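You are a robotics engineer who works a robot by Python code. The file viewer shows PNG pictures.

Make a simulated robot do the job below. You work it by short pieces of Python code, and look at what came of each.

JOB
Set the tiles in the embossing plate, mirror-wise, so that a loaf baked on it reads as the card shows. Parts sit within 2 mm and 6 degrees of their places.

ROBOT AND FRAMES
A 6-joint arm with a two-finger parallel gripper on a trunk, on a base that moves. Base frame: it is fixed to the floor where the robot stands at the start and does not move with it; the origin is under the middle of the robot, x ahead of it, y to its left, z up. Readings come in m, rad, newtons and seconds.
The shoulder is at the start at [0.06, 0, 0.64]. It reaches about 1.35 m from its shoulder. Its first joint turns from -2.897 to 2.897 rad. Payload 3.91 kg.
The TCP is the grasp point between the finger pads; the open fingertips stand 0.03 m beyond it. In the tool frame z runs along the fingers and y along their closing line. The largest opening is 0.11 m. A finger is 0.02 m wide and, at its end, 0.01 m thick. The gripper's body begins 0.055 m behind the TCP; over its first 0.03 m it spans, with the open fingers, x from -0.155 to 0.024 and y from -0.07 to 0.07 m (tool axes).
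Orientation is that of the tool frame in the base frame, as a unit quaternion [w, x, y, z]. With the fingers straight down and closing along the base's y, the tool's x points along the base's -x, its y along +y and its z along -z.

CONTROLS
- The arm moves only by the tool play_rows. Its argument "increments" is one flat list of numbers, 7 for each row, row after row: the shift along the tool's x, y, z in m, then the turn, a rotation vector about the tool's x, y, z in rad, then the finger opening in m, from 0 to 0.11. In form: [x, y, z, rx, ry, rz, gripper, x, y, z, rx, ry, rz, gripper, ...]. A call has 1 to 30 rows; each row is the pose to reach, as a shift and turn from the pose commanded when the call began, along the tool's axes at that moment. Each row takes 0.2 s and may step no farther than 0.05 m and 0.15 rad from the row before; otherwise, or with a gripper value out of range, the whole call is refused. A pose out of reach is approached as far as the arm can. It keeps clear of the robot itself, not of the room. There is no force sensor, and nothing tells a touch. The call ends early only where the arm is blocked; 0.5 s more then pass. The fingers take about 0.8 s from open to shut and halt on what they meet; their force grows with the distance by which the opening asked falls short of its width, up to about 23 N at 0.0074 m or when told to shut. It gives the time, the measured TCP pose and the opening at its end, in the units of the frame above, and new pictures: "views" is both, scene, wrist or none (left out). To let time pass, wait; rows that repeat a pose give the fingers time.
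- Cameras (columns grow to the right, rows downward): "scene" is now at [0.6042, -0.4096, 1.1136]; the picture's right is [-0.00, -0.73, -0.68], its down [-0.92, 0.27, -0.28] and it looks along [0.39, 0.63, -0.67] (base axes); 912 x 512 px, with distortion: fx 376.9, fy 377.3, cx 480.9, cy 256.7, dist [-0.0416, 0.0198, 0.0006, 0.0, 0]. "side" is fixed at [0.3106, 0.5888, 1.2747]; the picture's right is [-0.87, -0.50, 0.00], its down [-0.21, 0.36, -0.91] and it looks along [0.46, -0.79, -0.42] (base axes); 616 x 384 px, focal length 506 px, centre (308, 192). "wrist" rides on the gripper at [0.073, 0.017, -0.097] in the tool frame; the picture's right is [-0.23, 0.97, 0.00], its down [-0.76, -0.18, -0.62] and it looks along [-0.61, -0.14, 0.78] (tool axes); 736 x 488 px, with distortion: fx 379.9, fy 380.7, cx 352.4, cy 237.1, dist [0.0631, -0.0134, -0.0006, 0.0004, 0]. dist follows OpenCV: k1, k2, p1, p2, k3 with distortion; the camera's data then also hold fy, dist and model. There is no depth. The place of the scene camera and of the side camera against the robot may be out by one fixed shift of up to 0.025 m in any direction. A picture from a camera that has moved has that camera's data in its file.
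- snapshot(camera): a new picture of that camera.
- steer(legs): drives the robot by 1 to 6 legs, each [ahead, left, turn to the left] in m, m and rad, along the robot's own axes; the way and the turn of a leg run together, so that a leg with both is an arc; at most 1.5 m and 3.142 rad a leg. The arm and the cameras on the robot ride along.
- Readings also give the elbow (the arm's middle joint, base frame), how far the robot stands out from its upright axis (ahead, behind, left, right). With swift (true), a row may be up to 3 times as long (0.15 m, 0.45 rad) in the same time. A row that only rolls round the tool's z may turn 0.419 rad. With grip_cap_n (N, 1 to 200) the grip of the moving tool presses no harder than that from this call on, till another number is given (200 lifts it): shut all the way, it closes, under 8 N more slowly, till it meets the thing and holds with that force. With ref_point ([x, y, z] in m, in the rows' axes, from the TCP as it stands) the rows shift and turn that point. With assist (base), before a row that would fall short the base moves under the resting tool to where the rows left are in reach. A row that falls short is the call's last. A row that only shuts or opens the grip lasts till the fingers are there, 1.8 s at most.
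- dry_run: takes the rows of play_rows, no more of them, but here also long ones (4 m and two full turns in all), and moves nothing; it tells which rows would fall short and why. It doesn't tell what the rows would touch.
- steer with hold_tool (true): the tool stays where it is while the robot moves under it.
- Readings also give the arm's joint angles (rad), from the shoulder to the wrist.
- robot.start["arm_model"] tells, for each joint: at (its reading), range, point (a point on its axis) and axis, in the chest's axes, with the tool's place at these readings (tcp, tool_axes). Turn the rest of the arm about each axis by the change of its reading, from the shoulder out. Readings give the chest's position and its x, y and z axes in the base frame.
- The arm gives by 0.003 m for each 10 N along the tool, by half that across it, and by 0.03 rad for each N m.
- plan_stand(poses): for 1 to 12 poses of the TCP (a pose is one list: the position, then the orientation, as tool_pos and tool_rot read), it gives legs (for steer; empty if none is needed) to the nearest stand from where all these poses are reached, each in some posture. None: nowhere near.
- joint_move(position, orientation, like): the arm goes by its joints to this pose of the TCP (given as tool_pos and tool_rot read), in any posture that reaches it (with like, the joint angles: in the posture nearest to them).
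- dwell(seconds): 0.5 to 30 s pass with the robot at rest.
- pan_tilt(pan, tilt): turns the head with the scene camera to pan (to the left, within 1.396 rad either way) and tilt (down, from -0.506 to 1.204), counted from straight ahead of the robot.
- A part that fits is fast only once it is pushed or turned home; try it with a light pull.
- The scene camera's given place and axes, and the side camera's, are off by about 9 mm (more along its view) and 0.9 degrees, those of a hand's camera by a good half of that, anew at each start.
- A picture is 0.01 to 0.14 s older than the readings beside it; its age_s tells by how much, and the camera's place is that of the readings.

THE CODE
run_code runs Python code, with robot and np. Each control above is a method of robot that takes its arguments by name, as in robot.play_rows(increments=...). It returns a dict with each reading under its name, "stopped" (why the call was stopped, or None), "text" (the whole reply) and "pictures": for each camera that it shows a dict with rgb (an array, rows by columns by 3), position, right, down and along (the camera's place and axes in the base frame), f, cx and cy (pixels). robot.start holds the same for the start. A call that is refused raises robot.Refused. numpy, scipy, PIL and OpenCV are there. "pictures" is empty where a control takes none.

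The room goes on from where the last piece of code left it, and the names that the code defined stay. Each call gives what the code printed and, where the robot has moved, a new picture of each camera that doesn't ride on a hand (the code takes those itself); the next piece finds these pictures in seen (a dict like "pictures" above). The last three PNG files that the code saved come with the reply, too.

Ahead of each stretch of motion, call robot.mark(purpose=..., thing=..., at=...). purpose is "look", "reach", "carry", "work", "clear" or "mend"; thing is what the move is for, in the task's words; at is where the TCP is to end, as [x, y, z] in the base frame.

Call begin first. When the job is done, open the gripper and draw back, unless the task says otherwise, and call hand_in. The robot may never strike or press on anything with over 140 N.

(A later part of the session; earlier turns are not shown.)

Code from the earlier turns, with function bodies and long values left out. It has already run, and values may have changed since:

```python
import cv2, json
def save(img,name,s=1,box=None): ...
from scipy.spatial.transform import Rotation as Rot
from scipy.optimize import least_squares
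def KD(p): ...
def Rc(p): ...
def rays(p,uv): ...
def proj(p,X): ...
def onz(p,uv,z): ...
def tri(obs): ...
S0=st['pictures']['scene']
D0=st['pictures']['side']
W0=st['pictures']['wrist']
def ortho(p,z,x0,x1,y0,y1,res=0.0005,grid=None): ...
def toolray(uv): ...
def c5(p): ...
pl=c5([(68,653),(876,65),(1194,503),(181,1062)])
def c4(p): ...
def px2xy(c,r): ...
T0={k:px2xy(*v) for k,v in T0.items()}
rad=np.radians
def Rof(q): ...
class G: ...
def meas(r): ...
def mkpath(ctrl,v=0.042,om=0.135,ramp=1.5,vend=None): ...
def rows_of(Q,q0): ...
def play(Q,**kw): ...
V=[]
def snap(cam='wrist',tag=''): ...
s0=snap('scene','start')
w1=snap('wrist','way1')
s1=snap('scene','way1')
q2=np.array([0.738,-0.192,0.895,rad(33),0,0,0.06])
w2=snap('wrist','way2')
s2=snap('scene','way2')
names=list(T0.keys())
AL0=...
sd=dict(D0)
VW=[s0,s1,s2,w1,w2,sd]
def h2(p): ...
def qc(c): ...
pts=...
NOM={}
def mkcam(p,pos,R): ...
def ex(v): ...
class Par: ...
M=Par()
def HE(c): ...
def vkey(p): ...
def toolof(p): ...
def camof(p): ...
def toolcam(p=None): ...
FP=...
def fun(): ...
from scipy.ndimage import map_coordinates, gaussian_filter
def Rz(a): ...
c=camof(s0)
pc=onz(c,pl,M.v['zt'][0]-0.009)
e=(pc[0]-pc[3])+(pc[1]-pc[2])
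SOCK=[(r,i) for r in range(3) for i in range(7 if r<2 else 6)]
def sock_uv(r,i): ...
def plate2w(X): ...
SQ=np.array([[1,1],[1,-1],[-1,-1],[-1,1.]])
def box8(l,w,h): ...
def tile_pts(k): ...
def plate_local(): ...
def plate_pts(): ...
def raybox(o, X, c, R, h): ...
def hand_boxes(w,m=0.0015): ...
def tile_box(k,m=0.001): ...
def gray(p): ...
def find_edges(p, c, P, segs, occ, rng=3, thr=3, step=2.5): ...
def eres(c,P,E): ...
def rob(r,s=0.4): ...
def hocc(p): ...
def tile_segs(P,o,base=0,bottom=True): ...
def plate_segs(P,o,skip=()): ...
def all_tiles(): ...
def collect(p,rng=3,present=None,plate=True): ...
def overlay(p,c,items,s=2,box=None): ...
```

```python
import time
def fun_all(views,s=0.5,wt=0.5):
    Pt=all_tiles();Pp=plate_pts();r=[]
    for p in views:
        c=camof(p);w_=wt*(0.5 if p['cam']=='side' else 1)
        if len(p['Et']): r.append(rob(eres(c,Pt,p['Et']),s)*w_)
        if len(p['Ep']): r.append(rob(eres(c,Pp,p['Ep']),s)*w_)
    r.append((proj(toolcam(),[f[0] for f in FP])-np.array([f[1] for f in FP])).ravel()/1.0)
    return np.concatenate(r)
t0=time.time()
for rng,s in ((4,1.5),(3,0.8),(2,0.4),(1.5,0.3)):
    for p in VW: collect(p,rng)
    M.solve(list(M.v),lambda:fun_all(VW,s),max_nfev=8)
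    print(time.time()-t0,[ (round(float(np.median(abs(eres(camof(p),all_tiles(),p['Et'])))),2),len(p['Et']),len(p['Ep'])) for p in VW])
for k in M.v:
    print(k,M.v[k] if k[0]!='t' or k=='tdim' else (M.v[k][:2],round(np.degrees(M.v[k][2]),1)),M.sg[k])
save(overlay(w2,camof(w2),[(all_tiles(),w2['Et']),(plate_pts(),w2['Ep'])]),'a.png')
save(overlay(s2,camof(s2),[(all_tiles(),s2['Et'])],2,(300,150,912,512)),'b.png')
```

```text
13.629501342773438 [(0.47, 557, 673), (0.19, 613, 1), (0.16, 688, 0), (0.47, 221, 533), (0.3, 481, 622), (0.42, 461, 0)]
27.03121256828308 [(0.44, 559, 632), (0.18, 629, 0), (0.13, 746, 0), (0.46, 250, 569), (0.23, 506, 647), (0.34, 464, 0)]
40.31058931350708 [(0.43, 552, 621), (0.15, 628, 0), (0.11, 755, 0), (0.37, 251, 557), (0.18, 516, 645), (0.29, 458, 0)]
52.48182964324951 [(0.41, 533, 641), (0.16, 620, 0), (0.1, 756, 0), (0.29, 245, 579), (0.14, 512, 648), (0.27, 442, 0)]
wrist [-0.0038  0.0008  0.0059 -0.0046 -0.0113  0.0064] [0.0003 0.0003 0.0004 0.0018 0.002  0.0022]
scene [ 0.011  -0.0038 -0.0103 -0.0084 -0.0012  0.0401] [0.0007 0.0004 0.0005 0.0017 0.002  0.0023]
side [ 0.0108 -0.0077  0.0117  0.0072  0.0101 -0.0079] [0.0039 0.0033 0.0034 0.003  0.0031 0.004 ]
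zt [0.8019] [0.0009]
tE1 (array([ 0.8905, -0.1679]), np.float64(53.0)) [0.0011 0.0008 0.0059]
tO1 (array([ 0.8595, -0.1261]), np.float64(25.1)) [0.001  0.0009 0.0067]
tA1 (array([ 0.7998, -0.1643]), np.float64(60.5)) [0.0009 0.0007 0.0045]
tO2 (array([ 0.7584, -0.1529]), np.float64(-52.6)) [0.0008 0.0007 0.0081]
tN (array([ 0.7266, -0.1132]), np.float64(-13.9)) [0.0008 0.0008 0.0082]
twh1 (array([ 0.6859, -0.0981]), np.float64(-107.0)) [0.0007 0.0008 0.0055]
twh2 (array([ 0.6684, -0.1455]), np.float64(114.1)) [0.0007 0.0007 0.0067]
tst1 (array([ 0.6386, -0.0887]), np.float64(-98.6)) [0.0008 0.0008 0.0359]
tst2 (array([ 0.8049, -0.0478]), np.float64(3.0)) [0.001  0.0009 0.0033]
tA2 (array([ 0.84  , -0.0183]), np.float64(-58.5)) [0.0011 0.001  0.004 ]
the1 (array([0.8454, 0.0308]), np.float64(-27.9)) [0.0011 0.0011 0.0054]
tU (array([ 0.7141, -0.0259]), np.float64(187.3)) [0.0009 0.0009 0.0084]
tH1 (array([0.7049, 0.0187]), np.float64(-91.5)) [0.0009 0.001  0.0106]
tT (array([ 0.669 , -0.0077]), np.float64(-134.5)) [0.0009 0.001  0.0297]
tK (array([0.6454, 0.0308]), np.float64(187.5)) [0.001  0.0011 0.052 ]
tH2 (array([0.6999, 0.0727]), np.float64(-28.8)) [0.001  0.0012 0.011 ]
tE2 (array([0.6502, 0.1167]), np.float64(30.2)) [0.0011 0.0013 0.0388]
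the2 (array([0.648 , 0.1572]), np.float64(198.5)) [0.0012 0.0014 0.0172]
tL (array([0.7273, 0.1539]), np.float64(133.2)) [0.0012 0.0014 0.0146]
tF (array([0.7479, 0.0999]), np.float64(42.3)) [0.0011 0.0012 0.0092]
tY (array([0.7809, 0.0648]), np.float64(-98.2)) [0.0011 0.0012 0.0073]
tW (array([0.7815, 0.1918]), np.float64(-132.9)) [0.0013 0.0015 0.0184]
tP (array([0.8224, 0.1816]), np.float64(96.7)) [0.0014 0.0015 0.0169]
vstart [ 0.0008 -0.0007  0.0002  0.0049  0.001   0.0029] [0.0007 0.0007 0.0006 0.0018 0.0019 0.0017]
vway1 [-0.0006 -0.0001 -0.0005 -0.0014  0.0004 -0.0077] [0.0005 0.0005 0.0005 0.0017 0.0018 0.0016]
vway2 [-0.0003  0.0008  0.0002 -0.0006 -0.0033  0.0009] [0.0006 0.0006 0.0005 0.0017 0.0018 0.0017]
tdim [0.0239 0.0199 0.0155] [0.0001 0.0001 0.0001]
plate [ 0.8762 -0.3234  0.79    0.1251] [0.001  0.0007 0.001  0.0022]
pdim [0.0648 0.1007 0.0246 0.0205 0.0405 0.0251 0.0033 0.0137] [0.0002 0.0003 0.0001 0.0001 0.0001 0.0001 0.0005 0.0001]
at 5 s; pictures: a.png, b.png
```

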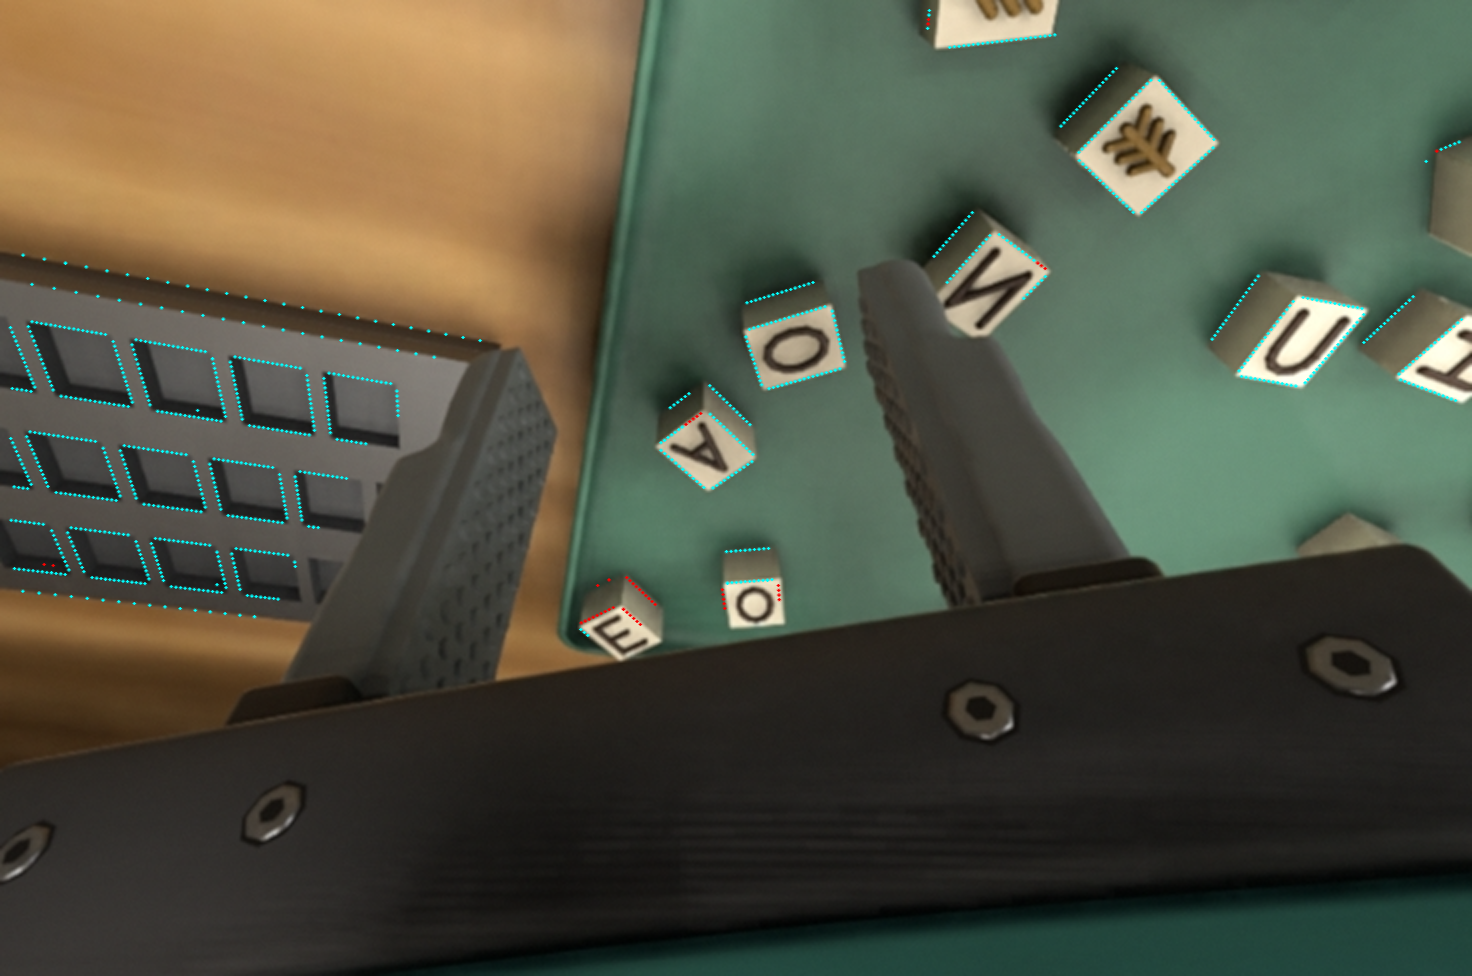

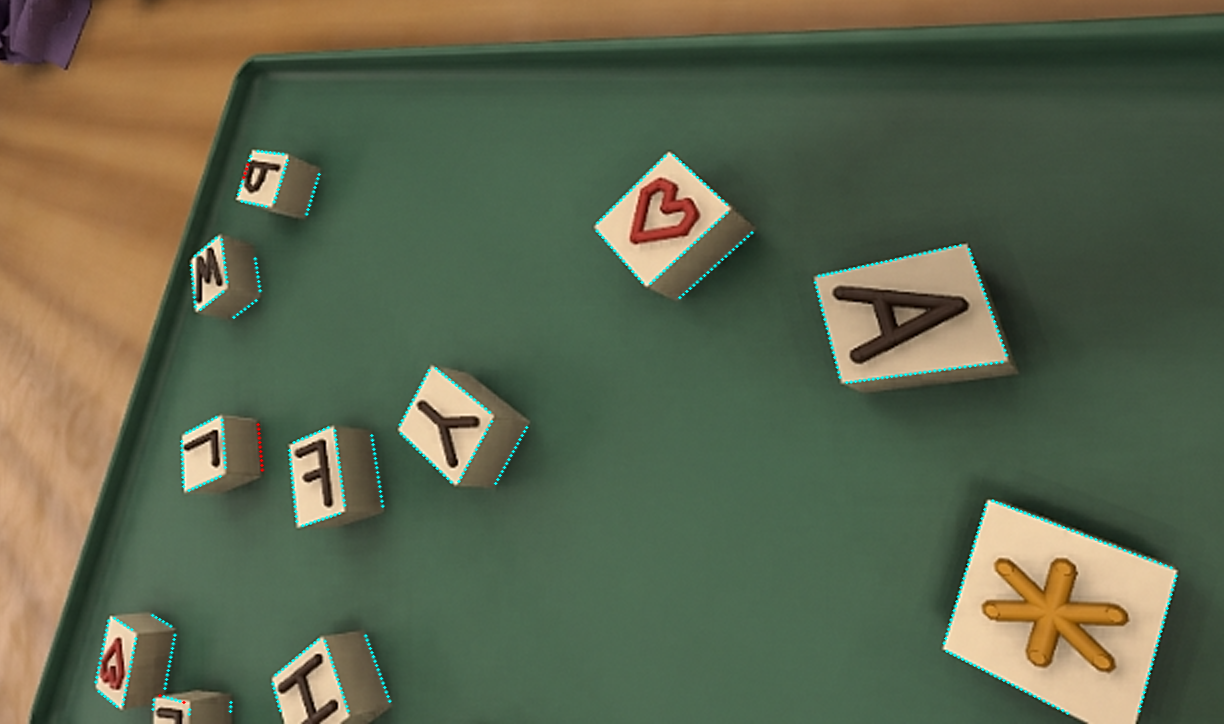

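```python
def gn(keys,fun,iters=3,verbose=False):
    # fun -> (residual px, robust scale array or 0, weight array)
    def unp(x):
        i=0
        for k in keys: n=len(M.v[k]);M.v[k]=x[i:i+n].copy();i+=n
    x=np.concatenate([M.v[k] for k in keys])
    x0=np.concatenate([M.pr[k][0] if k in M.pr else M.v[k] for k in keys]);sg=np.concatenate([M.pr[k][1] if k in M.pr else np.ones(len(M.v[k])) for k in keys])
    for it in range(iters):
        unp(x);r,s,w=fun();J=np.zeros((len(r),len(x)))
        for i in range(len(x)):
            y=x.copy();y[i]+=1e-6;unp(y);J[:,i]=(fun()[0]-r)/1e-6
        dx=np.zeros(len(x))
        for k_ in range(25):
            rr=r+J@dx;W=w**2/np.where(s>0,1+(rr/np.maximum(s,1e-9))**2/2,1)
            A=J.T@(J*W[:,None])+np.diag(1/sg**2);b=J.T@(W*r)+(x-x0)/sg**2
            dx=-np.linalg.solve(A,b)
        x=x+dx
    unp(x);c=np.sqrt(np.diag(np.linalg.inv(A)));i=0
    for k in keys: n=len(M.v[k]);M.sg[k]=c[i:i+n];i+=n
def pack(L):
    return np.concatenate([a for a,s,w in L]),np.concatenate([np.full(len(a),s) for a,s,w in L]),np.concatenate([np.full(len(a),w) for a,s,w in L])
def plate_segs(P,o,skip=()):
    S=[];ctr=P[:4].mean(0)
    for i in range(4):
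        j=(i+1)%4;S.append((i,j,0,ctr))
        mid=(P[i]+P[j])/2;nn=(mid-ctr)/np.linalg.norm(mid-ctr);v=(o-mid)/np.linalg.norm(o-mid)
        if nn@v>0.25: S.append((4+i,4+j,1,mid))
        elif nn@v>-0.02: S.pop()
    for n,s in enumerate(SOCK):
        if s in skip: continue
        b=8+8*n;ctr=P[b:b+4].mean(0)
        for i in range(4):
            j=(i+1)%4;mid=(P[b+i]+P[b+j])/2;nn=(ctr-mid)/np.linalg.norm(mid-ctr);v=(o-mid)/np.linalg.norm(o-mid)
            if nn@v>0.25: S+= [(b+i,b+j,1,ctr),(b+4+i,b+4+j,1,mid)]
            elif nn@v<-0.02: S.append((b+i,b+j,0,ctr))
    return S
def fun_all(views,s):
    Pt=all_tiles();Pp=plate_pts();L=[]
    for p in views:
        c=camof(p);w_=(0.4 if p['cam']=='side' else 1)
        if len(p['Et']): L.append((eres(c,Pt,p['Et']),s,w_))
        if len(p['Ep']): L.append((eres(c,Pp,p['Ep']),s,w_))
    L.append(((proj(toolcam(),[f[0] for f in FP])-np.array([f[1] for f in FP])).ravel(),0,1.0))
    return pack(L)
M.v['pdim'][6]=0.007
t0=time.time()
for rng,s in ((2.5,0.8),(2,0.4),(1.5,0.3),(1.5,0.3)):
    for p in VW: collect(p,rng)
    gn(list(M.v),lambda:fun_all(VW,s),2)
    print(time.time()-t0,[ (round(float(np.median(abs(eres(camof(p),all_tiles(),p['Et'])))),2),len(p['Et']),len(p['Ep'])) for p in VW])
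def show():
  for k in M.v:
    print(k,M.v[k] if k[0]!='t' or k=='tdim' else (M.v[k][:2],round(float(np.degrees(M.v[k][2])),1)),M.sg.get(k))
show();print(fun_all(VW,s)[0][-14:])
save(overlay(w1,camof(w1),[(all_tiles(),w1['Et']),(plate_pts(),w1['Ep'])]),'a.png')
save(overlay(s0,camof(s0),[(all_tiles(),s0['Et']),(plate_pts(),s0['Ep'])],3,(330,10,790,420)),'b.png')
```

```text
5.7055816650390625 [(0.5, 551, 810), (0.17, 626, 0), (0.13, 752, 0), (0.4, 246, 705), (0.23, 508, 884), (0.37, 463, 0)]
11.39038610458374 [(0.47, 547, 806), (0.14, 627, 0), (0.11, 755, 0), (0.34, 248, 710), (0.2, 516, 890), (0.33, 457, 0)]
17.01114249229431 [(0.44, 537, 813), (0.18, 621, 0), (0.1, 756, 0), (0.3, 245, 708), (0.16, 517, 890), (0.29, 447, 0)]
22.611434936523438 [(0.36, 539, 813), (0.27, 558, 0), (0.1, 756, 0), (0.25, 247, 706), (0.13, 515, 891), (0.31, 444, 0)]
wrist [-0.0039  0.001   0.0059 -0.0027 -0.0104  0.0061] [0.0003 0.0004 0.0004 0.0019 0.0023 0.0022]
scene [ 0.0103 -0.0043 -0.0105 -0.0089 -0.0022  0.0346] [0.0007 0.0005 0.0006 0.0019 0.0023 0.0025]
side [ 0.0036 -0.0065  0.0091  0.0048  0.006  -0.0016] [0.0053 0.0044 0.0055 0.0047 0.0053 0.0055]
zt [0.8008] [0.001]
tE1 (array([ 0.892 , -0.1673]), 53.4) [0.0011 0.0009 0.0091]
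tO1 (array([ 0.8605, -0.1254]), 25.4) [0.001  0.0009 0.0106]
tA1 (array([ 0.8007, -0.1643]), 60.9) [0.0009 0.0007 0.007 ]
tO2 (array([ 0.759 , -0.1529]), -52.4) [0.0008 0.0007 0.0124]
tN (array([ 0.7269, -0.113 ]), -13.5) [0.0008 0.0008 0.012 ]
twh1 (array([ 0.6859, -0.0978]), -106.7) [0.0008 0.0008 0.008 ]
twh2 (array([ 0.6683, -0.1453]), 114.3) [0.0007 0.0007 0.0115]
tst1 (array([ 0.638 , -0.0884]), -98.3) [0.0008 0.0009 0.0569]
tst2 (array([ 0.8057, -0.0479]), 3.4) [0.001  0.001  0.0046]
tA2 (array([ 0.8409, -0.0179]), -58.1) [0.0011 0.0011 0.0059]
the1 (array([0.8461, 0.0317]), -27.6) [0.0012 0.0012 0.0084]
tU (array([ 0.7143, -0.0253]), 187.4) [0.0009 0.001  0.0125]
tH1 (array([0.7049, 0.0195]), -91.5) [0.001  0.0011 0.0171]
tT (array([ 0.6684, -0.0069]), -132.4) [0.001  0.0011 0.0463]
tK (array([0.6443, 0.0314]), 187.8) [0.0011 0.0012 0.0784]
tH2 (array([0.6988, 0.0732]), -28.4) [0.0011 0.0012 0.0175]
tE2 (array([0.6483, 0.1171]), 32.5) [0.0012 0.0014 0.05  ]
the2 (array([0.6457, 0.1583]), 198.9) [0.0013 0.0015 0.0266]
tL (array([0.7258, 0.1554]), 133.6) [0.0013 0.0015 0.0231]
tF (array([0.747, 0.101]), 42.8) [0.0012 0.0013 0.0146]
tY (array([0.7807, 0.0657]), -97.8) [0.0011 0.0012 0.0119]
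tW (array([0.7803, 0.1941]), -132.2) [0.0014 0.0016 0.0295]
tP (array([0.8217, 0.1841]), 97.3) [0.0014 0.0016 0.029 ]
vstart [ 0.0005 -0.0005  0.0001  0.0036  0.0016  0.0018] [0.0007 0.0007 0.0007 0.0019 0.002  0.0018]
vway1 [-0.0005 -0.     -0.0005 -0.0019 -0.0009 -0.0064] [0.0005 0.0005 0.0005 0.0017 0.0019 0.0017]
vway2 [-0.0001  0.0005  0.0004 -0.0002 -0.0021  0.002 ] [0.0006 0.0006 0.0006 0.0018 0.0019 0.0018]
tdim [0.0241 0.0201 0.0157] [0.0001 0.0001 0.0001]
plate [ 0.8755 -0.3232  0.7911  0.1284] [0.001  0.0007 0.001  0.0024]
pdim [0.0645 0.1004 0.0245 0.0204 0.0403 0.025  0.0067 0.0136] [0.0002 0.0003 0.0001 0.0001 0.0001 0.0001 0.0001 0.0002]
[-0.0363 -1.5115  0.5393  0.6937  0.4416 -0.9363 -0.2918  1.4546 -0.053  -0.9845  0.8903  2.2159 -1.3486 -0.6118]
at 5 s; pictures: a.png, b.png
```

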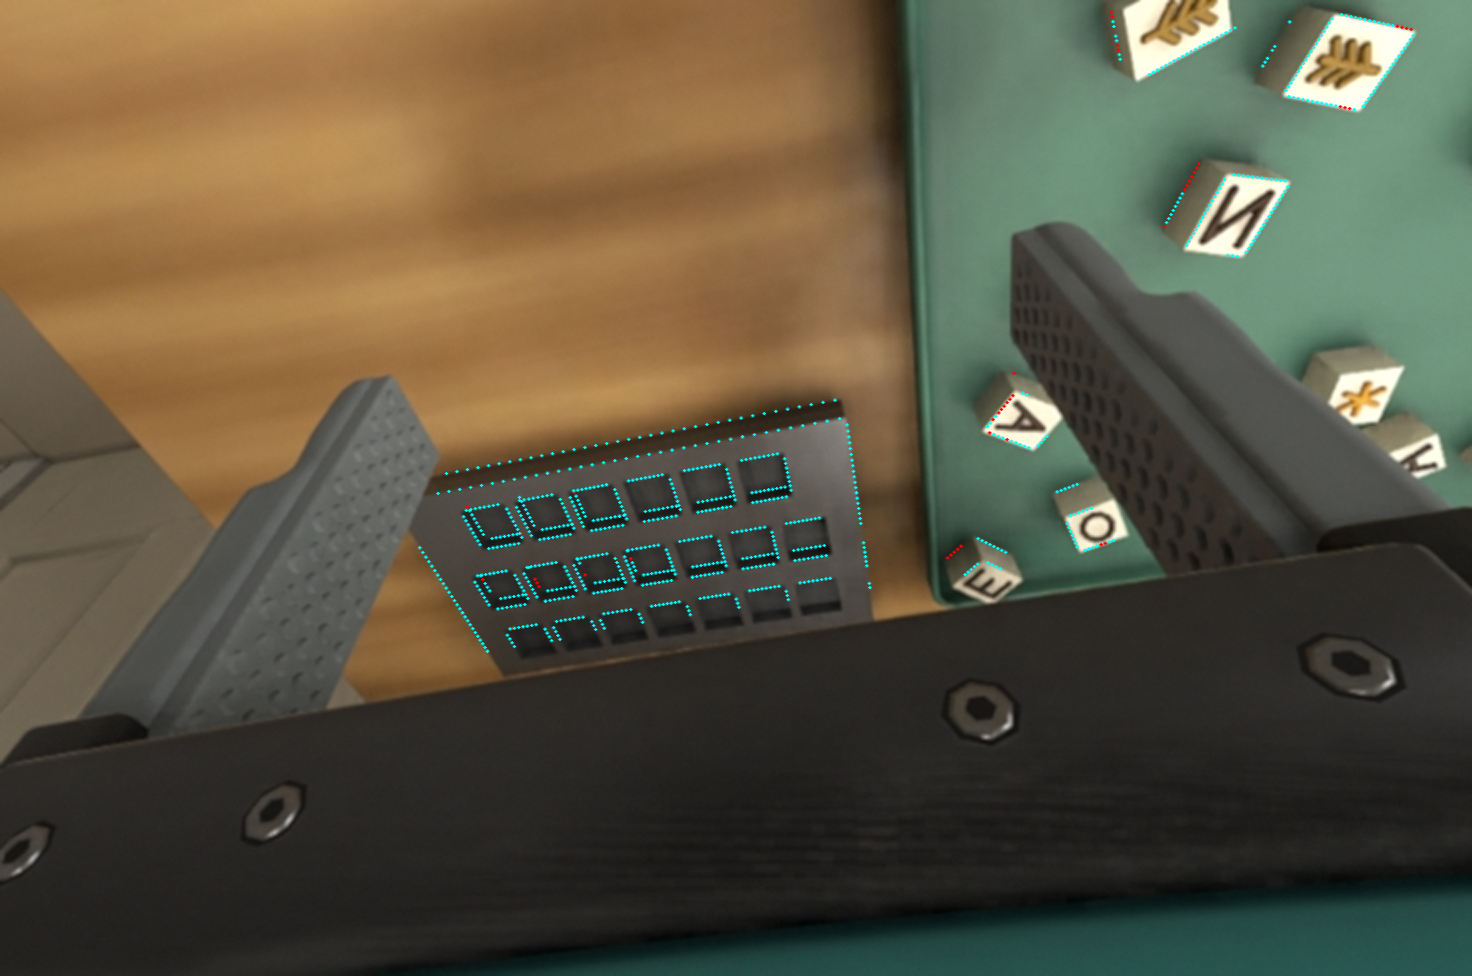

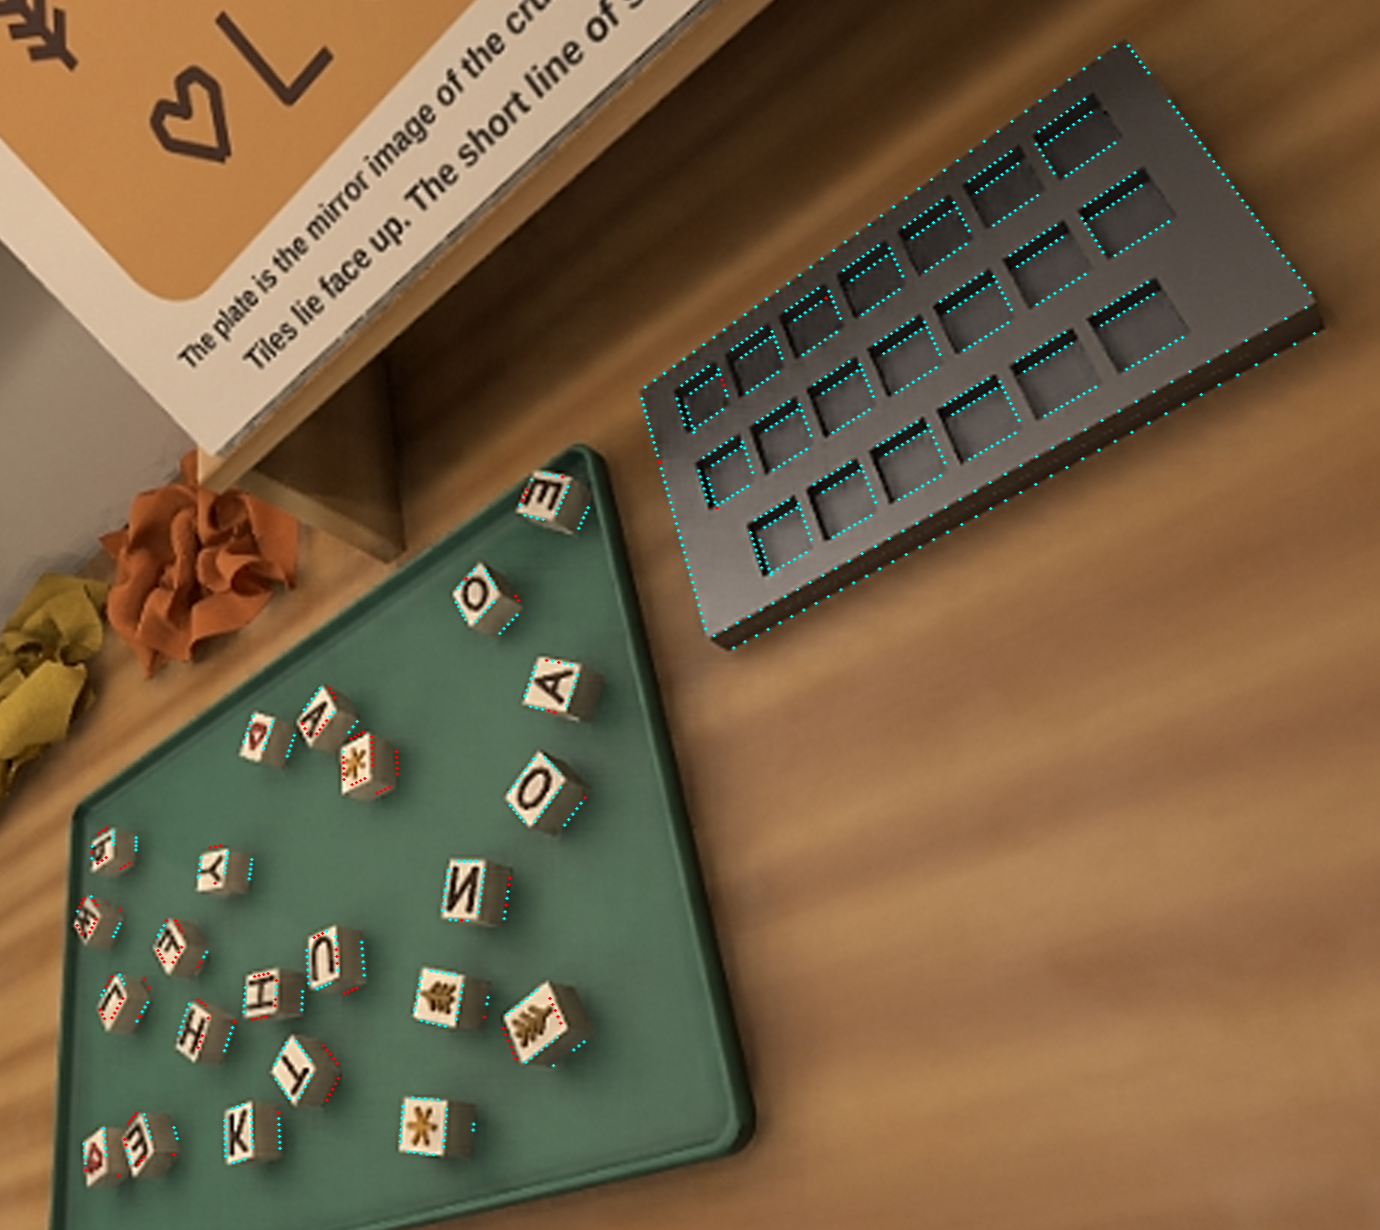

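```python
for c in ('wrist','scene','side'): M.add('i'+c,np.zeros(5),[0.01,0.003,0.008,0.008,0.01])
def intr(c,cam):
    d=M.v['i'+cam];f0=c['f'];c['fy']=c.get('fy',f0)*(1+d[0]+d[1]);c['f']=f0*(1+d[0]);c['cx']=c['cx']+d[2]*f0;c['cy']=c['cy']+d[3]*f0
    c['dist']=np.array(c.get('dist',np.zeros(5)))+np.array([d[4],0,0,0,0]);return c
def camof(p):
    o,R=HE(p['cam'])
    if p['cam']=='side': return intr(mkcam(p,o,R),'side')
    tp,tR=toolof(p);return intr(mkcam(p,tp+tR@o,tR@R),p['cam'])
def toolcam(p=None):
    o,R=HE('wrist');return intr(mkcam(W0,o,R),'wrist')
for rng,s in ((2.5,0.8),(2.5,0.8),(2,0.4),(1.5,0.3)):
    for p in VW: collect(p,rng)
    gn(list(M.v),lambda:fun_all(VW,s),2)
    print([ (round(float(np.median(abs(eres(camof(p),all_tiles(),p['Et'])))),2),len(p['Et']),len(p['Ep'])) for p in VW])
show();print(fun_all(VW,s)[0][-14:])
save(overlay(s1,camof(s1),[(all_tiles(),s1['Et'])],2,(300,150,912,512)),'b.png')
```

```text
[(0.25, 549, 813), (0.13, 556, 1), (0.13, 749, 0), (0.23, 244, 704), (0.11, 511, 887), (0.21, 463, 0)]
[(0.23, 555, 812), (0.12, 628, 1), (0.15, 746, 0), (0.25, 236, 687), (0.15, 516, 878), (0.22, 464, 0)]
[(0.23, 548, 817), (0.12, 624, 2), (0.14, 752, 0), (0.23, 235, 682), (0.14, 514, 880), (0.23, 461, 0)]
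[(0.24, 557, 817), (0.12, 627, 0), (0.13, 752, 0), (0.22, 238, 687), (0.13, 517, 881), (0.24, 456, 0)]
wrist [-0.0064 -0.0006  0.0076 -0.0054  0.0001  0.0057] [0.0006 0.0004 0.0006 0.002  0.0038 0.0023]
scene [ 0.0107  0.003  -0.0088 -0.0002  0.0088  0.0214] [0.001  0.0008 0.001  0.0039 0.0034 0.003 ]
side [-0.0057 -0.004   0.0116  0.0019  0.0057  0.0048] [0.0061 0.0064 0.0062 0.0076 0.0068 0.0073]
zt [0.8014] [0.0011]
tE1 (array([ 0.8906, -0.1653]), 53.9) [0.0013 0.0009 0.0091]
tO1 (array([ 0.8588, -0.1237]), 25.9) [0.0012 0.0009 0.0107]
tA1 (array([ 0.7989, -0.1633]), 61.4) [0.001  0.0008 0.0067]
tO2 (array([ 0.7571, -0.152 ]), -52.3) [0.0009 0.0007 0.0122]
tN (array([ 0.7249, -0.1121]), -13.1) [0.0009 0.0008 0.0127]
twh1 (array([ 0.6838, -0.0971]), -106.6) [0.0008 0.0008 0.0073]
twh2 (array([ 0.6661, -0.1445]), 114.4) [0.0008 0.0008 0.0111]
tst1 (array([ 0.6349, -0.0872]), -98.1) [0.0009 0.001  0.0563]
tst2 (array([ 0.8019, -0.0447]), 4.0) [0.0011 0.0011 0.0048]
tA2 (array([ 0.8369, -0.0142]), -57.7) [0.0012 0.0012 0.0059]
the1 (array([0.8418, 0.0353]), -27.2) [0.0013 0.0013 0.0085]
tU (array([ 0.7119, -0.0239]), 187.6) [0.0009 0.0011 0.0131]
tH1 (array([0.7023, 0.0212]), -91.3) [0.001  0.0012 0.0177]
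tT (array([ 0.6641, -0.0042]), -132.7) [0.0009 0.0012 0.0172]
tK (array([0.6408, 0.0336]), 187.9) [0.0011 0.0014 0.0799]
tH2 (array([0.6938, 0.0757]), -27.7) [0.0011 0.0014 0.0179]
tE2 (array([0.6423, 0.1194]), 34.3) [0.0013 0.0016 0.0439]
the2 (array([0.6389, 0.1613]), 199.5) [0.0014 0.0018 0.0269]
tL (array([0.7203, 0.1589]), 133.7) [0.0013 0.0017 0.0225]
tF (array([0.7421, 0.104 ]), 43.2) [0.0012 0.0015 0.0145]
tY (array([0.7763, 0.0687]), -97.5) [0.0012 0.0014 0.0114]
tW (array([0.7751, 0.198 ]), -131.9) [0.0015 0.0019 0.0279]
tP (array([0.8167, 0.188 ]), 97.3) [0.0015 0.0019 0.0273]
vstart [ 0.0001  0.0001 -0.0001  0.0019  0.0017 -0.0004] [0.0007 0.0007 0.0007 0.0019 0.0021 0.0018]
vway1 [ 0.0004 -0.0013 -0.0005 -0.0007  0.0013 -0.0046] [0.0005 0.0005 0.0006 0.0017 0.0019 0.0017]
vway2 [-0.0006  0.0012  0.0005  0.0001 -0.0024  0.0037] [0.0006 0.0006 0.0006 0.0019 0.0019 0.0018]
tdim [0.0241 0.0201 0.0159] [0.0001 0.0001 0.0001]
plate [ 0.8732 -0.3221  0.7929  0.1306] [0.0012 0.0008 0.0012 0.0025]
pdim [0.0645 0.1003 0.0245 0.0204 0.0403 0.0251 0.0067 0.0138] [0.0003 0.0004 0.0001 0.0001 0.0002 0.0001 0.0001 0.0002]
iwrist [-0.0211 -0.0061 -0.0067 -0.0038 -0.0039] [0.004  0.002  0.002  0.0039 0.0014]
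iscene [-0.0229  0.0077  0.0039  0.018  -0.0052] [0.0038 0.0023 0.0045 0.0029 0.0018]
iside [-0.0038  0.0004 -0.0007 -0.0018 -0.0003] [0.0087 0.003  0.007  0.007  0.0098]
[ 0.0381 -1.5421  0.414   0.5932  0.652  -0.8987 -0.4644  1.4909 -0.0351 -1.0087  0.6936  2.1413 -1.2359 -0.6099]
at 5 s; pictures: b.png
```

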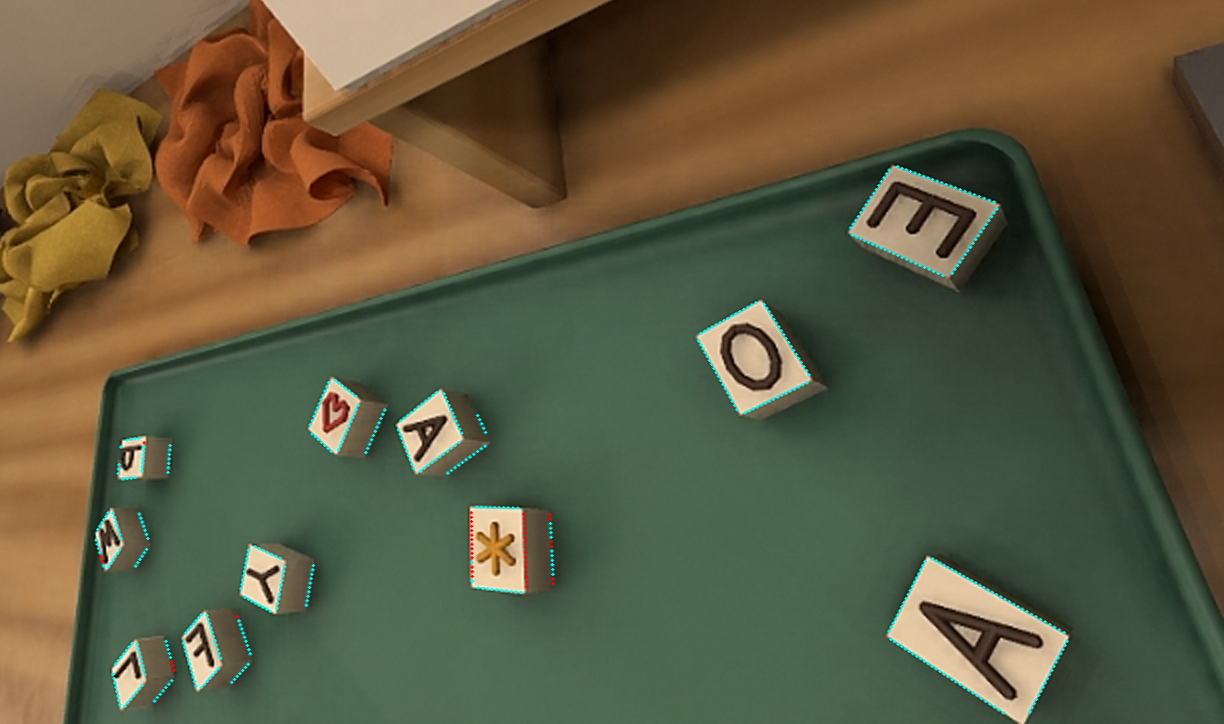

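```python
import copy
def cost(fun):
    r,s,w=fun();return float(np.sum(w**2*np.where(s>0,2*s**2*np.log1p((r/np.maximum(s,1e-9))**2/2),r**2)))
for c in ('wrist','scene','side'): M.add('i'+c,np.r_[M.v['i'+c][:5],0],[0.01,0.003,0.008,0.008,0.01,0.01]);M.pr['i'+c][0][:]=0
def intr(c,cam):
    d=M.v['i'+cam];f0=c['f'];c['fy']=c.get('fy',f0)*(1+d[0]+d[1]);c['f']=f0*(1+d[0]);c['cx']=c['cx']+d[2]*f0;c['cy']=c['cy']+d[3]*f0
    c['dist']=np.array(c.get('dist',np.zeros(5)))+np.array([d[4],d[5],0,0,0]);return c
e_=1e-6
base=copy.deepcopy(M.v)
for nm,sg in (('none',[e_]*6),('f',[.03,e_,e_,e_,e_,e_]),('k',[e_]*4+[.1,.1]),('c',[e_,e_,.03,.03,e_,e_]),('fc',[.03,e_,.03,.03,e_,e_]),('all',[.03]*4+[.1,.1])):
    M.v=copy.deepcopy(base)
    for c in ('wrist','scene'): M.pr['i'+c][1][:]=sg
    gn(list(M.v),lambda:fun_all(VW,0.5),3)
    print(nm,round(cost(lambda:fun_all(VW,0.5)),1),M.v['iwrist'],M.v['iscene'],M.v['zt'],M.v['plate'][2],M.v['wrist'],M.v['scene'])
```

```text
none 499.1 [-0. -0. -0.  0. -0. -0.] [-0.  0. -0.  0. -0. -0.] [0.8019] 0.7902433425629826 [-0.0037  0.0007  0.006  -0.0046 -0.0122  0.0052] [ 0.0111 -0.0035 -0.0102 -0.0083 -0.0019  0.0372]
f 423.1 [-0.0241 -0.     -0.     -0.     -0.     -0.    ] [-0.0086  0.      0.      0.     -0.     -0.    ] [0.8018] 0.7908530947001267 [-0.0066 -0.0002  0.0078 -0.0075 -0.0041  0.0045] [ 0.0114 -0.0007 -0.0103 -0.0065  0.0026  0.0357]
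k 486.2 [-0.     -0.     -0.      0.     -0.0111  0.005 ] [-0.     -0.     -0.      0.     -0.0031  0.0002] [0.8021] 0.7909388291360546 [-0.0038  0.0006  0.0062 -0.0048 -0.0125  0.0057] [ 0.0109 -0.0035 -0.0102 -0.0104 -0.0013  0.0356]
c 384.1 [-0.     -0.     -0.0106 -0.0008 -0.     -0.    ] [-0.      0.     -0.0022  0.0229 -0.     -0.    ] [0.8031] 0.7945343728945462 [-0.0027 -0.0006  0.0061 -0.0031 -0.0155  0.0036] [ 0.0125 -0.0012 -0.0098 -0.0104  0.0058  0.0195]
fc 277.5 [-0.0374 -0.     -0.0068 -0.024  -0.     -0.    ] [-0.0267  0.      0.0261  0.0246 -0.     -0.    ] [0.8027] 0.7945569715415761 [-0.007  -0.0005  0.0102 -0.0071  0.0134  0.0063] [ 0.0092  0.0035 -0.007   0.0135  0.0178  0.0226]
all 215.7 [-0.0082 -0.0161 -0.0031  0.0111 -0.0018  0.0006] [-0.0457  0.0281 -0.007   0.0236 -0.0002 -0.0029] [0.7982] 0.7891923064172444 [-0.0067 -0.0004  0.005  -0.0054 -0.0029  0.0038] [ 0.011   0.0081 -0.0091  0.0069  0.008   0.0135]
at 5 s; pictures: none, as the robot has not moved
```

```python
M.add('tilt',[0,0],1e-6)
def tile_pts(k):
    t=M.v['t'+k];a=M.v['tilt'];X=np.array([t[0],t[1],M.v['zt'][0]])+box8(*M.v['tdim'])@Rz(t[2]).T
    X[:,2]+=(X[:,0]-0.76)*a[0]+X[:,1]*a[1];return X
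for p in VW[:3]: M.add('x'+p['tag'],np.zeros(6),1e-6)
def camof(p):
    o,R=HE(p['cam'])
    if p['cam']=='side': return intr(mkcam(p,o,R),'side')
    tp,tR=toolof(p)
    if p['cam']=='scene' and 'x'+p['tag'] in M.v: d=M.v['x'+p['tag']];o=o+d[:3];R=ex(d[3:])@R
    return intr(mkcam(p,tp+tR@o,tR@R),p['cam'])
for k in M.v: base.setdefault(k,M.v[k].copy())
for c in ('wrist','scene'): M.pr['i'+c][1][:]=1e-6
for nm,a,b in (('tilt',0.05,1e-6),('free',1e-6,0.01),('both',0.05,0.01)):
    M.v=copy.deepcopy(base);M.pr['tilt'][1][:]=a
    for p in VW[:3]: M.pr['x'+p['tag']][1][:]=b
    gn(list(M.v),lambda:fun_all(VW,0.5),3)
    print(nm,round(cost(lambda:fun_all(VW,0.5)),1),M.v['tilt'],M.v['zt'],M.v['plate'][2],M.v['wrist'],M.v['scene'],[M.v['x'+p['tag']] for p in VW[:3]])
```

```text
tilt 455.8 [ 0.0095 -0.0107] [0.8001] 0.7904992998606726 [-0.0036  0.0005  0.0059 -0.0048 -0.0122  0.0038] [ 0.0118 -0.0017 -0.01   -0.0014 -0.0032  0.0404] [array([-0.,  0., -0., -0.,  0., -0.]), array([-0., -0.,  0.,  0., -0.,  0.]), array([ 0.,  0., -0., -0.,  0., -0.])]
free 175.2 [-0.  0.] [0.8011] 0.7927409420819718 [-0.0043  0.0011  0.0057 -0.0011 -0.0067  0.0055] [ 0.0077 -0.0037 -0.0079 -0.0121  0.0029  0.0204] [array([-0.0014, -0.0029, -0.0016, -0.0038,  0.0018,  0.0031]), array([ 0.0024, -0.0024, -0.0018, -0.0022, -0.0002,  0.0027]), array([ 0.0044,  0.0027, -0.0021,  0.0006, -0.0003,  0.0033])]
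both 174.6 [-0.0016  0.0003] [0.801] 0.792592526469579 [-0.0044  0.0011  0.0056 -0.0011 -0.0061  0.0055] [ 0.0075 -0.0038 -0.0079 -0.0124  0.0038  0.0201] [array([-0.0015, -0.003 , -0.0017, -0.0036,  0.0018,  0.0032]), array([ 0.0023, -0.0024, -0.0017, -0.0022,  0.    ,  0.0026]), array([ 0.0043,  0.0027, -0.002 ,  0.0003, -0.0001,  0.0031])]
at 5 s; pictures: none, as the robot has not moved
```

```python
M.pr['tilt'][1][:]=1e-6
for rng,s in ((2,0.5),(1.5,0.3)):
    for p in VW: collect(p,rng)
    gn([k for k in M.v if k[0]!='i' and k!='tilt'],lambda:fun_all(VW,s),2)
    print([ (round(float(np.median(abs(eres(camof(p),all_tiles(),p['Et'])))),2),len(p['Et']),len(p['Ep'])) for p in VW])
M.v['tilt'][:]=0
show()
save(s1['rgb'],'a.png',8,(430,140,600,270))
save(s1['rgb'],'b.png',4,(600,0,912,160))
```

```text
[(0.15, 548, 827), (0.07, 623, 2), (0.09, 754, 0), (0.15, 252, 693), (0.09, 518, 884), (0.19, 464, 0)]
[(0.15, 548, 825), (0.07, 624, 2), (0.08, 754, 0), (0.14, 252, 691), (0.09, 518, 884), (0.19, 455, 0)]
wrist [-0.0044  0.0012  0.0056 -0.001  -0.006   0.0055] [0.0004 0.0004 0.0004 0.0021 0.0025 0.0028]
scene [ 0.0075 -0.0038 -0.0078 -0.0126  0.0036  0.0198] [0.0053 0.0052 0.0052 0.0057 0.0058 0.006 ]
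side [-0.0043 -0.0098  0.0055 -0.0022  0.0075  0.0084] [0.0057 0.0073 0.0053 0.0043 0.005  0.0054]
zt [0.801] [0.0019]
tE1 (array([ 0.8906, -0.1668]), 54.3) [0.0021 0.001  0.0092]
tO1 (array([ 0.8587, -0.1255]), 26.3) [0.0019 0.0012 0.0106]
tA1 (array([ 0.7997, -0.1651]), 61.7) [0.0014 0.0009 0.0067]
tO2 (array([ 0.7582, -0.1534]), -52.4) [0.0011 0.0009 0.0124]
tN (array([ 0.726 , -0.1136]), -13.1) [0.001  0.0012 0.0117]
twh1 (array([ 0.6852, -0.0985]), -106.8) [0.0008 0.0013 0.0074]
twh2 (array([ 0.6677, -0.1457]), 114.3) [0.0007 0.001  0.0113]
tst1 (array([ 0.6368, -0.0892]), -97.9) [0.0009 0.0014 0.0563]
tst2 (array([ 0.8012, -0.0463]), 4.1) [0.0015 0.0017 0.005 ]
tA2 (array([ 0.8359, -0.0161]), -57.4) [0.0018 0.002  0.0061]
the1 (array([0.8404, 0.0332]), -27.0) [0.0019 0.0023 0.0084]
tU (array([ 0.7134, -0.0265]), 187.3) [0.0011 0.0018 0.0122]
tH1 (array([0.704 , 0.0179]), -91.5) [0.0011 0.0022 0.0171]
tT (array([ 0.6664, -0.0069]), -133.3) [0.001  0.002  0.0168]
tK (array([0.642, 0.031]), 187.9) [0.0012 0.0023 0.0796]
tH2 (array([0.693 , 0.0735]), -27.7) [0.0013 0.0026 0.0173]
tE2 (array([0.6422, 0.1164]), 35.9) [0.0014 0.003  0.0398]
the2 (array([0.6385, 0.1583]), 199.5) [0.0015 0.0033 0.026 ]
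tL (array([0.7191, 0.1558]), 134.1) [0.0015 0.0033 0.0229]
tF (array([0.7409, 0.1014]), 43.4) [0.0015 0.0028 0.0145]
tY (array([0.775 , 0.0665]), -97.3) [0.0015 0.0026 0.0113]
tW (array([0.7731, 0.1947]), -131.6) [0.0018 0.0036 0.0273]
tP (array([0.8145, 0.1848]), 97.5) [0.002  0.0035 0.0267]
vstart [ 0.     -0.      0.      0.0004  0.0002 -0.0003] [0.0008 0.0008 0.0008 0.0029 0.0029 0.0029]
vway1 [ 0.0002 -0.0003 -0.0002 -0.0007  0.0007 -0.0026] [0.0006 0.0006 0.0006 0.0021 0.0022 0.0021]
vway2 [-0.0003  0.0003  0.0002  0.0002 -0.0008  0.0022] [0.0006 0.0006 0.0006 0.0021 0.0021 0.0021]
tdim [0.024  0.02   0.0156] [0.0002 0.0002 0.0001]
plate [ 0.8731 -0.3223  0.7927  0.1331] [0.002  0.001  0.002  0.0034]
pdim [0.0636 0.0994 0.0242 0.0203 0.0397 0.0248 0.0067 0.0137] [0.0005 0.0008 0.0002 0.0002 0.0003 0.0002 0.0001 0.0002]
iwrist [ 0.  0. -0.  0.  0.  0.] [0. 0. 0. 0. 0. 0.]
iscene [ 0. -0.  0.  0. -0. -0.] [0. 0. 0. 0. 0. 0.]
iside [-0.0008  0.0003  0.     -0.0015 -0.0001 -0.0001] [0.0088 0.003  0.007  0.007  0.0098 0.01  ]
Traceback (most recent call last):
  File "code17", line 8, in <module>
    show()
    ~~~~^^
  File "code13", line 55, in show
    print(k,M.v[k] if k[0]!='t' or k=='tdim' else (M.v[k][:2],round(float(np.degrees(M.v[k][2])),1)),M.sg.get(k))
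                                                                                     ~~~~~~^^^
IndexError: index 2 is out of bounds for axis 0 with size 2
at 5 s; pictures: none, as the robot has not moved
```

```python
def show(keys=None):
  for k in (keys or M.v):
    print(k,(M.v[k][:2],round(float(np.degrees(M.v[k][2])),1)) if k[1:] in names else M.v[k],M.sg.get(k))
save(s1['rgb'],'a.png',8,(430,140,600,270))
save(s1['rgb'],'b.png',4,(600,0,912,160))
```

```text
at 5 s; pictures: a.png, b.png
```

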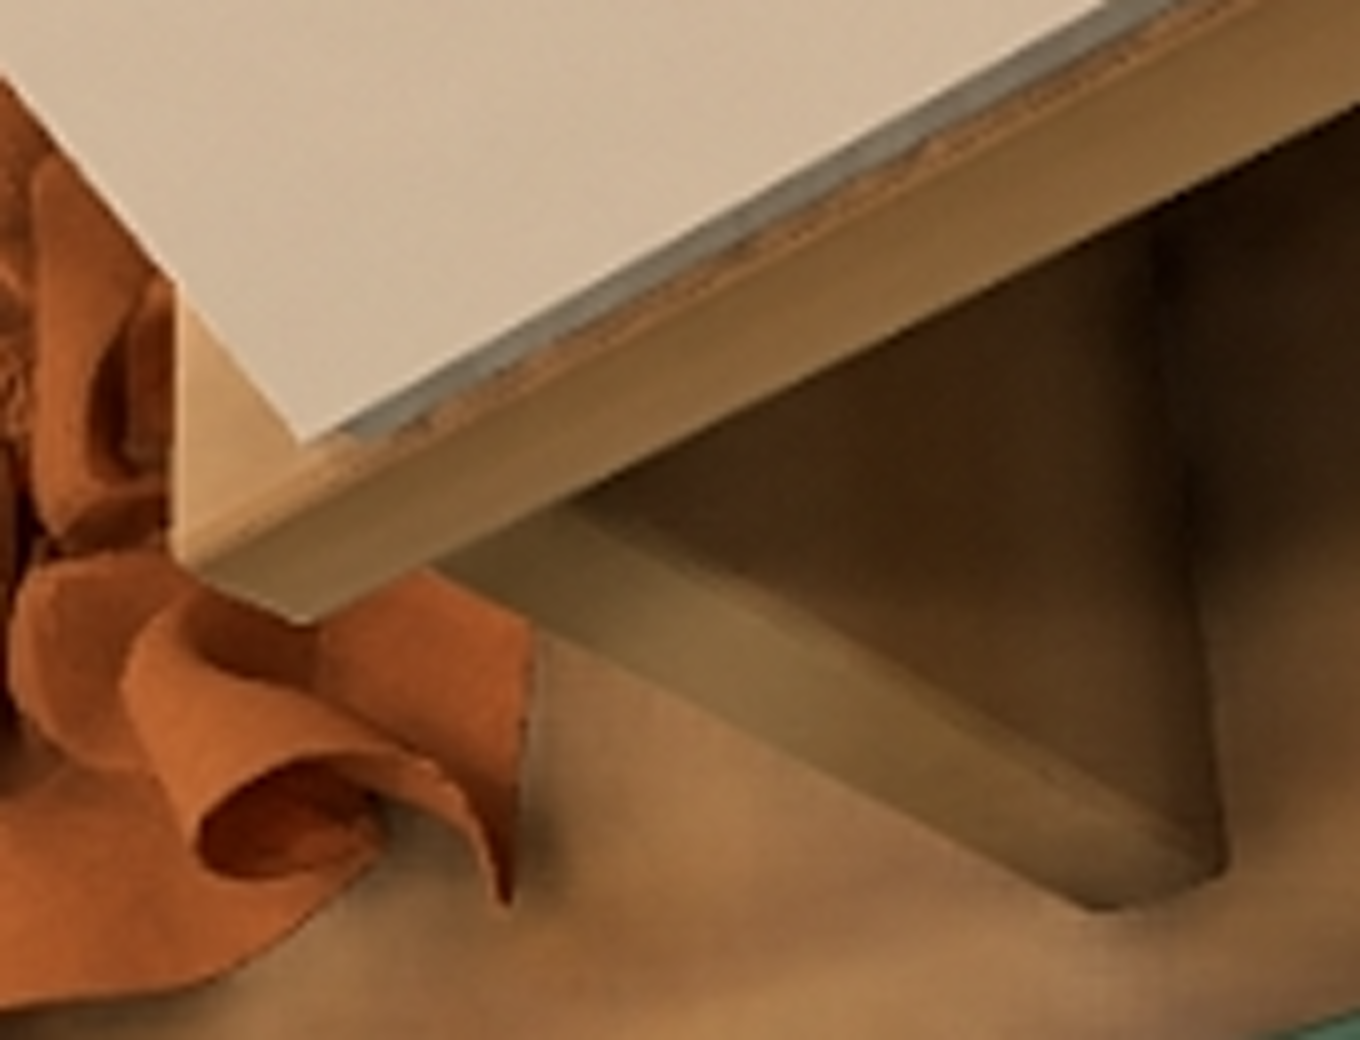

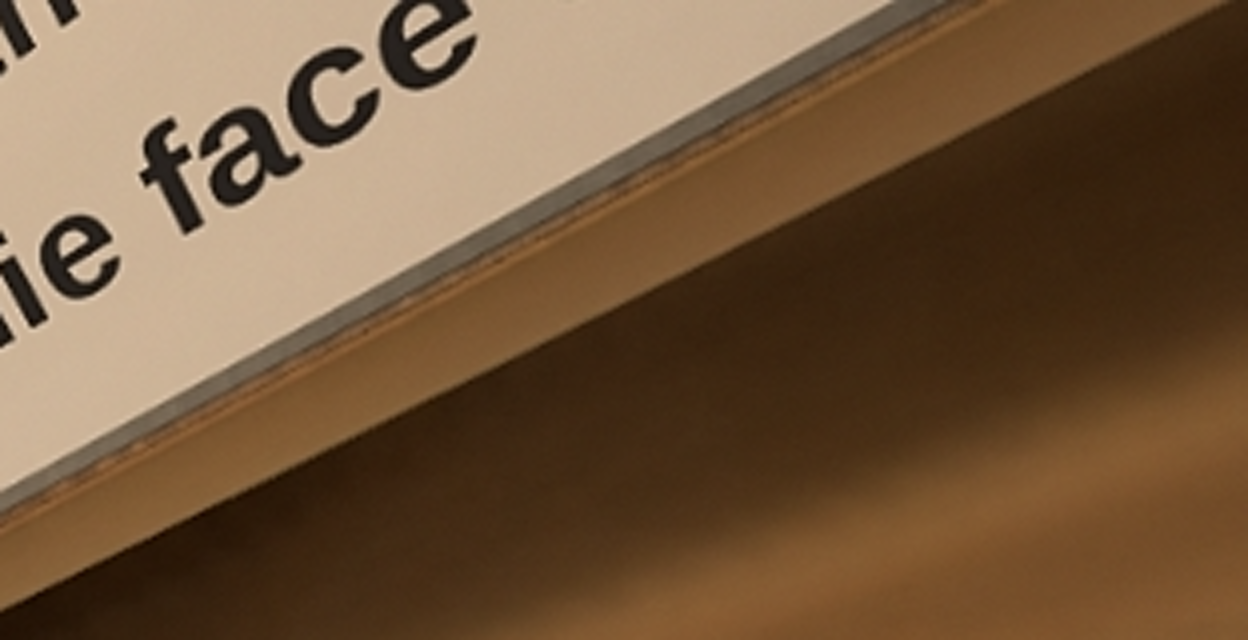

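```python
def cr(p,s,o): return (np.array(p,float)+0.5)/s-0.5+np.array(o)
c0,c1,cs=camof(s0),camof(s1),camof(sd)
def w2plate(X): P=M.v['plate'];return (np.asarray(X)-P[:3])@Rz(P[3])
res={}
for n,a,b,c in (('card BL',(210,422),(302,442),(180,617)),('shelf top',(165,515),(175,565),(138,675)),('shelf low',(230,547),(303,624),(135,718))):
    X,e=tri([(c0,cr(a,10,(380,120))),(c1,cr(b,8,(430,140))),(cs,cr(c,8,(180,105)))]);res[n]=X;print(n,X,np.array(e),w2plate(X))
    X,e=tri([(c0,cr(a,10,(380,120))),(c1,cr(b,8,(430,140)))]);print('   2 views',X,np.array(e),w2plate(X))
zt_=res['shelf top'][2];zl=res['shelf low'][2];zc=res['card BL'][2]
print('top edge',w2plate(onz(c1,cr([(0,535),(1005,0)],4,(600,0)),zt_)),w2plate(onz(c0,c4([(560,333),(925,0)]),zt_)),w2plate(onz(cs,cr([(950,130)],8,(180,105)),zt_)))
print('low edge',w2plate(onz(c1,cr([(0,612),(1235,0)],4,(600,0)),zl)),w2plate(onz(c0,c4([(995,0)]),zl)))
print('card edge',w2plate(onz(c1,cr([(0,492),(893,0)],4,(600,0)),zc)),w2plate(onz(c0,c4([(903,0)]),zc)),w2plate(onz(cs,cr([(920,130)],8,(180,105)),zc)))
X,e=tri([(c0,(389+0.,131.)),(c1,(452.,105.))]);print('T of The',w2plate(X),e)
d=rays(cs,[(118,33)])[0];a=M.v['plate'][3];lat=np.array([-np.sin(a),np.cos(a),0]);t=((res['card BL']-cs['position'])@lat)/(d@lat);print('card TL',w2plate(cs['position']+t*d))
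for k in ('E1','O1','A1','A2','st2'): print(k,w2plate([*M.v['t'+k][:2],M.v['zt'][0]]))
```

```text
card BL [ 0.9115 -0.0652  0.9032] [0.0005 0.0006 0.0003] [0.0722 0.2497 0.1104]
   2 views [ 0.9122 -0.0645  0.9027] [0.0005 0.0005] [0.0731 0.2504 0.11  ]
shelf top [ 0.9096 -0.0468  0.8969] [0.0004 0.0011 0.0015] [0.0727 0.2682 0.1042]
   2 views [ 0.9115 -0.0446  0.8959] [0.0003 0.0003] [0.075  0.2701 0.1032]
shelf low [ 0.9104 -0.0462  0.8854] [0.0006 0.0002 0.0007] [0.0737 0.2687 0.0927]
   2 views [ 0.9098 -0.0473  0.8866] [0.0002 0.0002] [0.0729 0.2677 0.0939]
top edge [[0.0731 0.1813 0.1042]
 [0.0732 0.106  0.1042]] [[ 0.0754  0.0926  0.1042]
 [ 0.0745 -0.0238  0.1042]] [[ 0.0748 -0.1991  0.1042]]
low edge [[0.0734 0.1873 0.0927]
 [0.0733 0.0951 0.0927]] [[ 0.0731 -0.0353  0.0927]]
card edge [[0.0724 0.1781 0.1104]
 [0.0725 0.1116 0.1104]] [[ 0.0706 -0.0206  0.1104]] [[ 0.0751 -0.176   0.1104]]
T of The [0.0965 0.2317 0.1394] [np.float64(0.0014730005345360085), np.float64(0.0014730005345358242)]
card TL [0.2214 0.2497 0.3678]
E1 [0.0381 0.1518 0.0083]
O1 [0.0119 0.197  0.0083]
A1 [-0.0519  0.1656  0.0083]
A2 [0.0038 0.3085 0.0083]
st2 [-0.0345  0.2831  0.0083]
at 5 s; pictures: none, as the robot has not moved
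```

```python
def stepw(Q,w,i=0):
    Q=Q.copy();Q[:,6]=G.q[6];Q[i:,6]=w;return Q
t=M.v['tO2'];q3=np.array([t[0]+0.002,t[1]-0.0005,0.849,t[2]+np.pi/2,0,0,0.038])
mid=q3.copy();mid[2]+=0.015
r=play(stepw(mkpath([G.q,mid,q3]),0.038))
w3=snap('wrist','hO2');s3=snap('scene','hO2');vkey(w3)
collect(w3,4)
save(overlay(w3,camof(w3),[(all_tiles(),w3['Et']),(plate_pts(),w3['Ep'])]),'a.png')
w3b=snap('wrist','hO2');print(w3['position'],w3b['position'],np.abs(w3['rgb'].astype(float)-w3b['rgb']).mean())
```

```text
t=6.0 n=4 pos [ 0.7583 -0.1506  0.8511] err mm [-1.9  3.3  2.1] rot mrad [ 0.6 -1.9 -1.2] w 0.0375 j7 -0.871 
[ 0.6893 -0.1837  0.9481] [ 0.6893 -0.1837  0.9481] 12.551389136374436
at 6 s; pictures: scene, side, a.png
```

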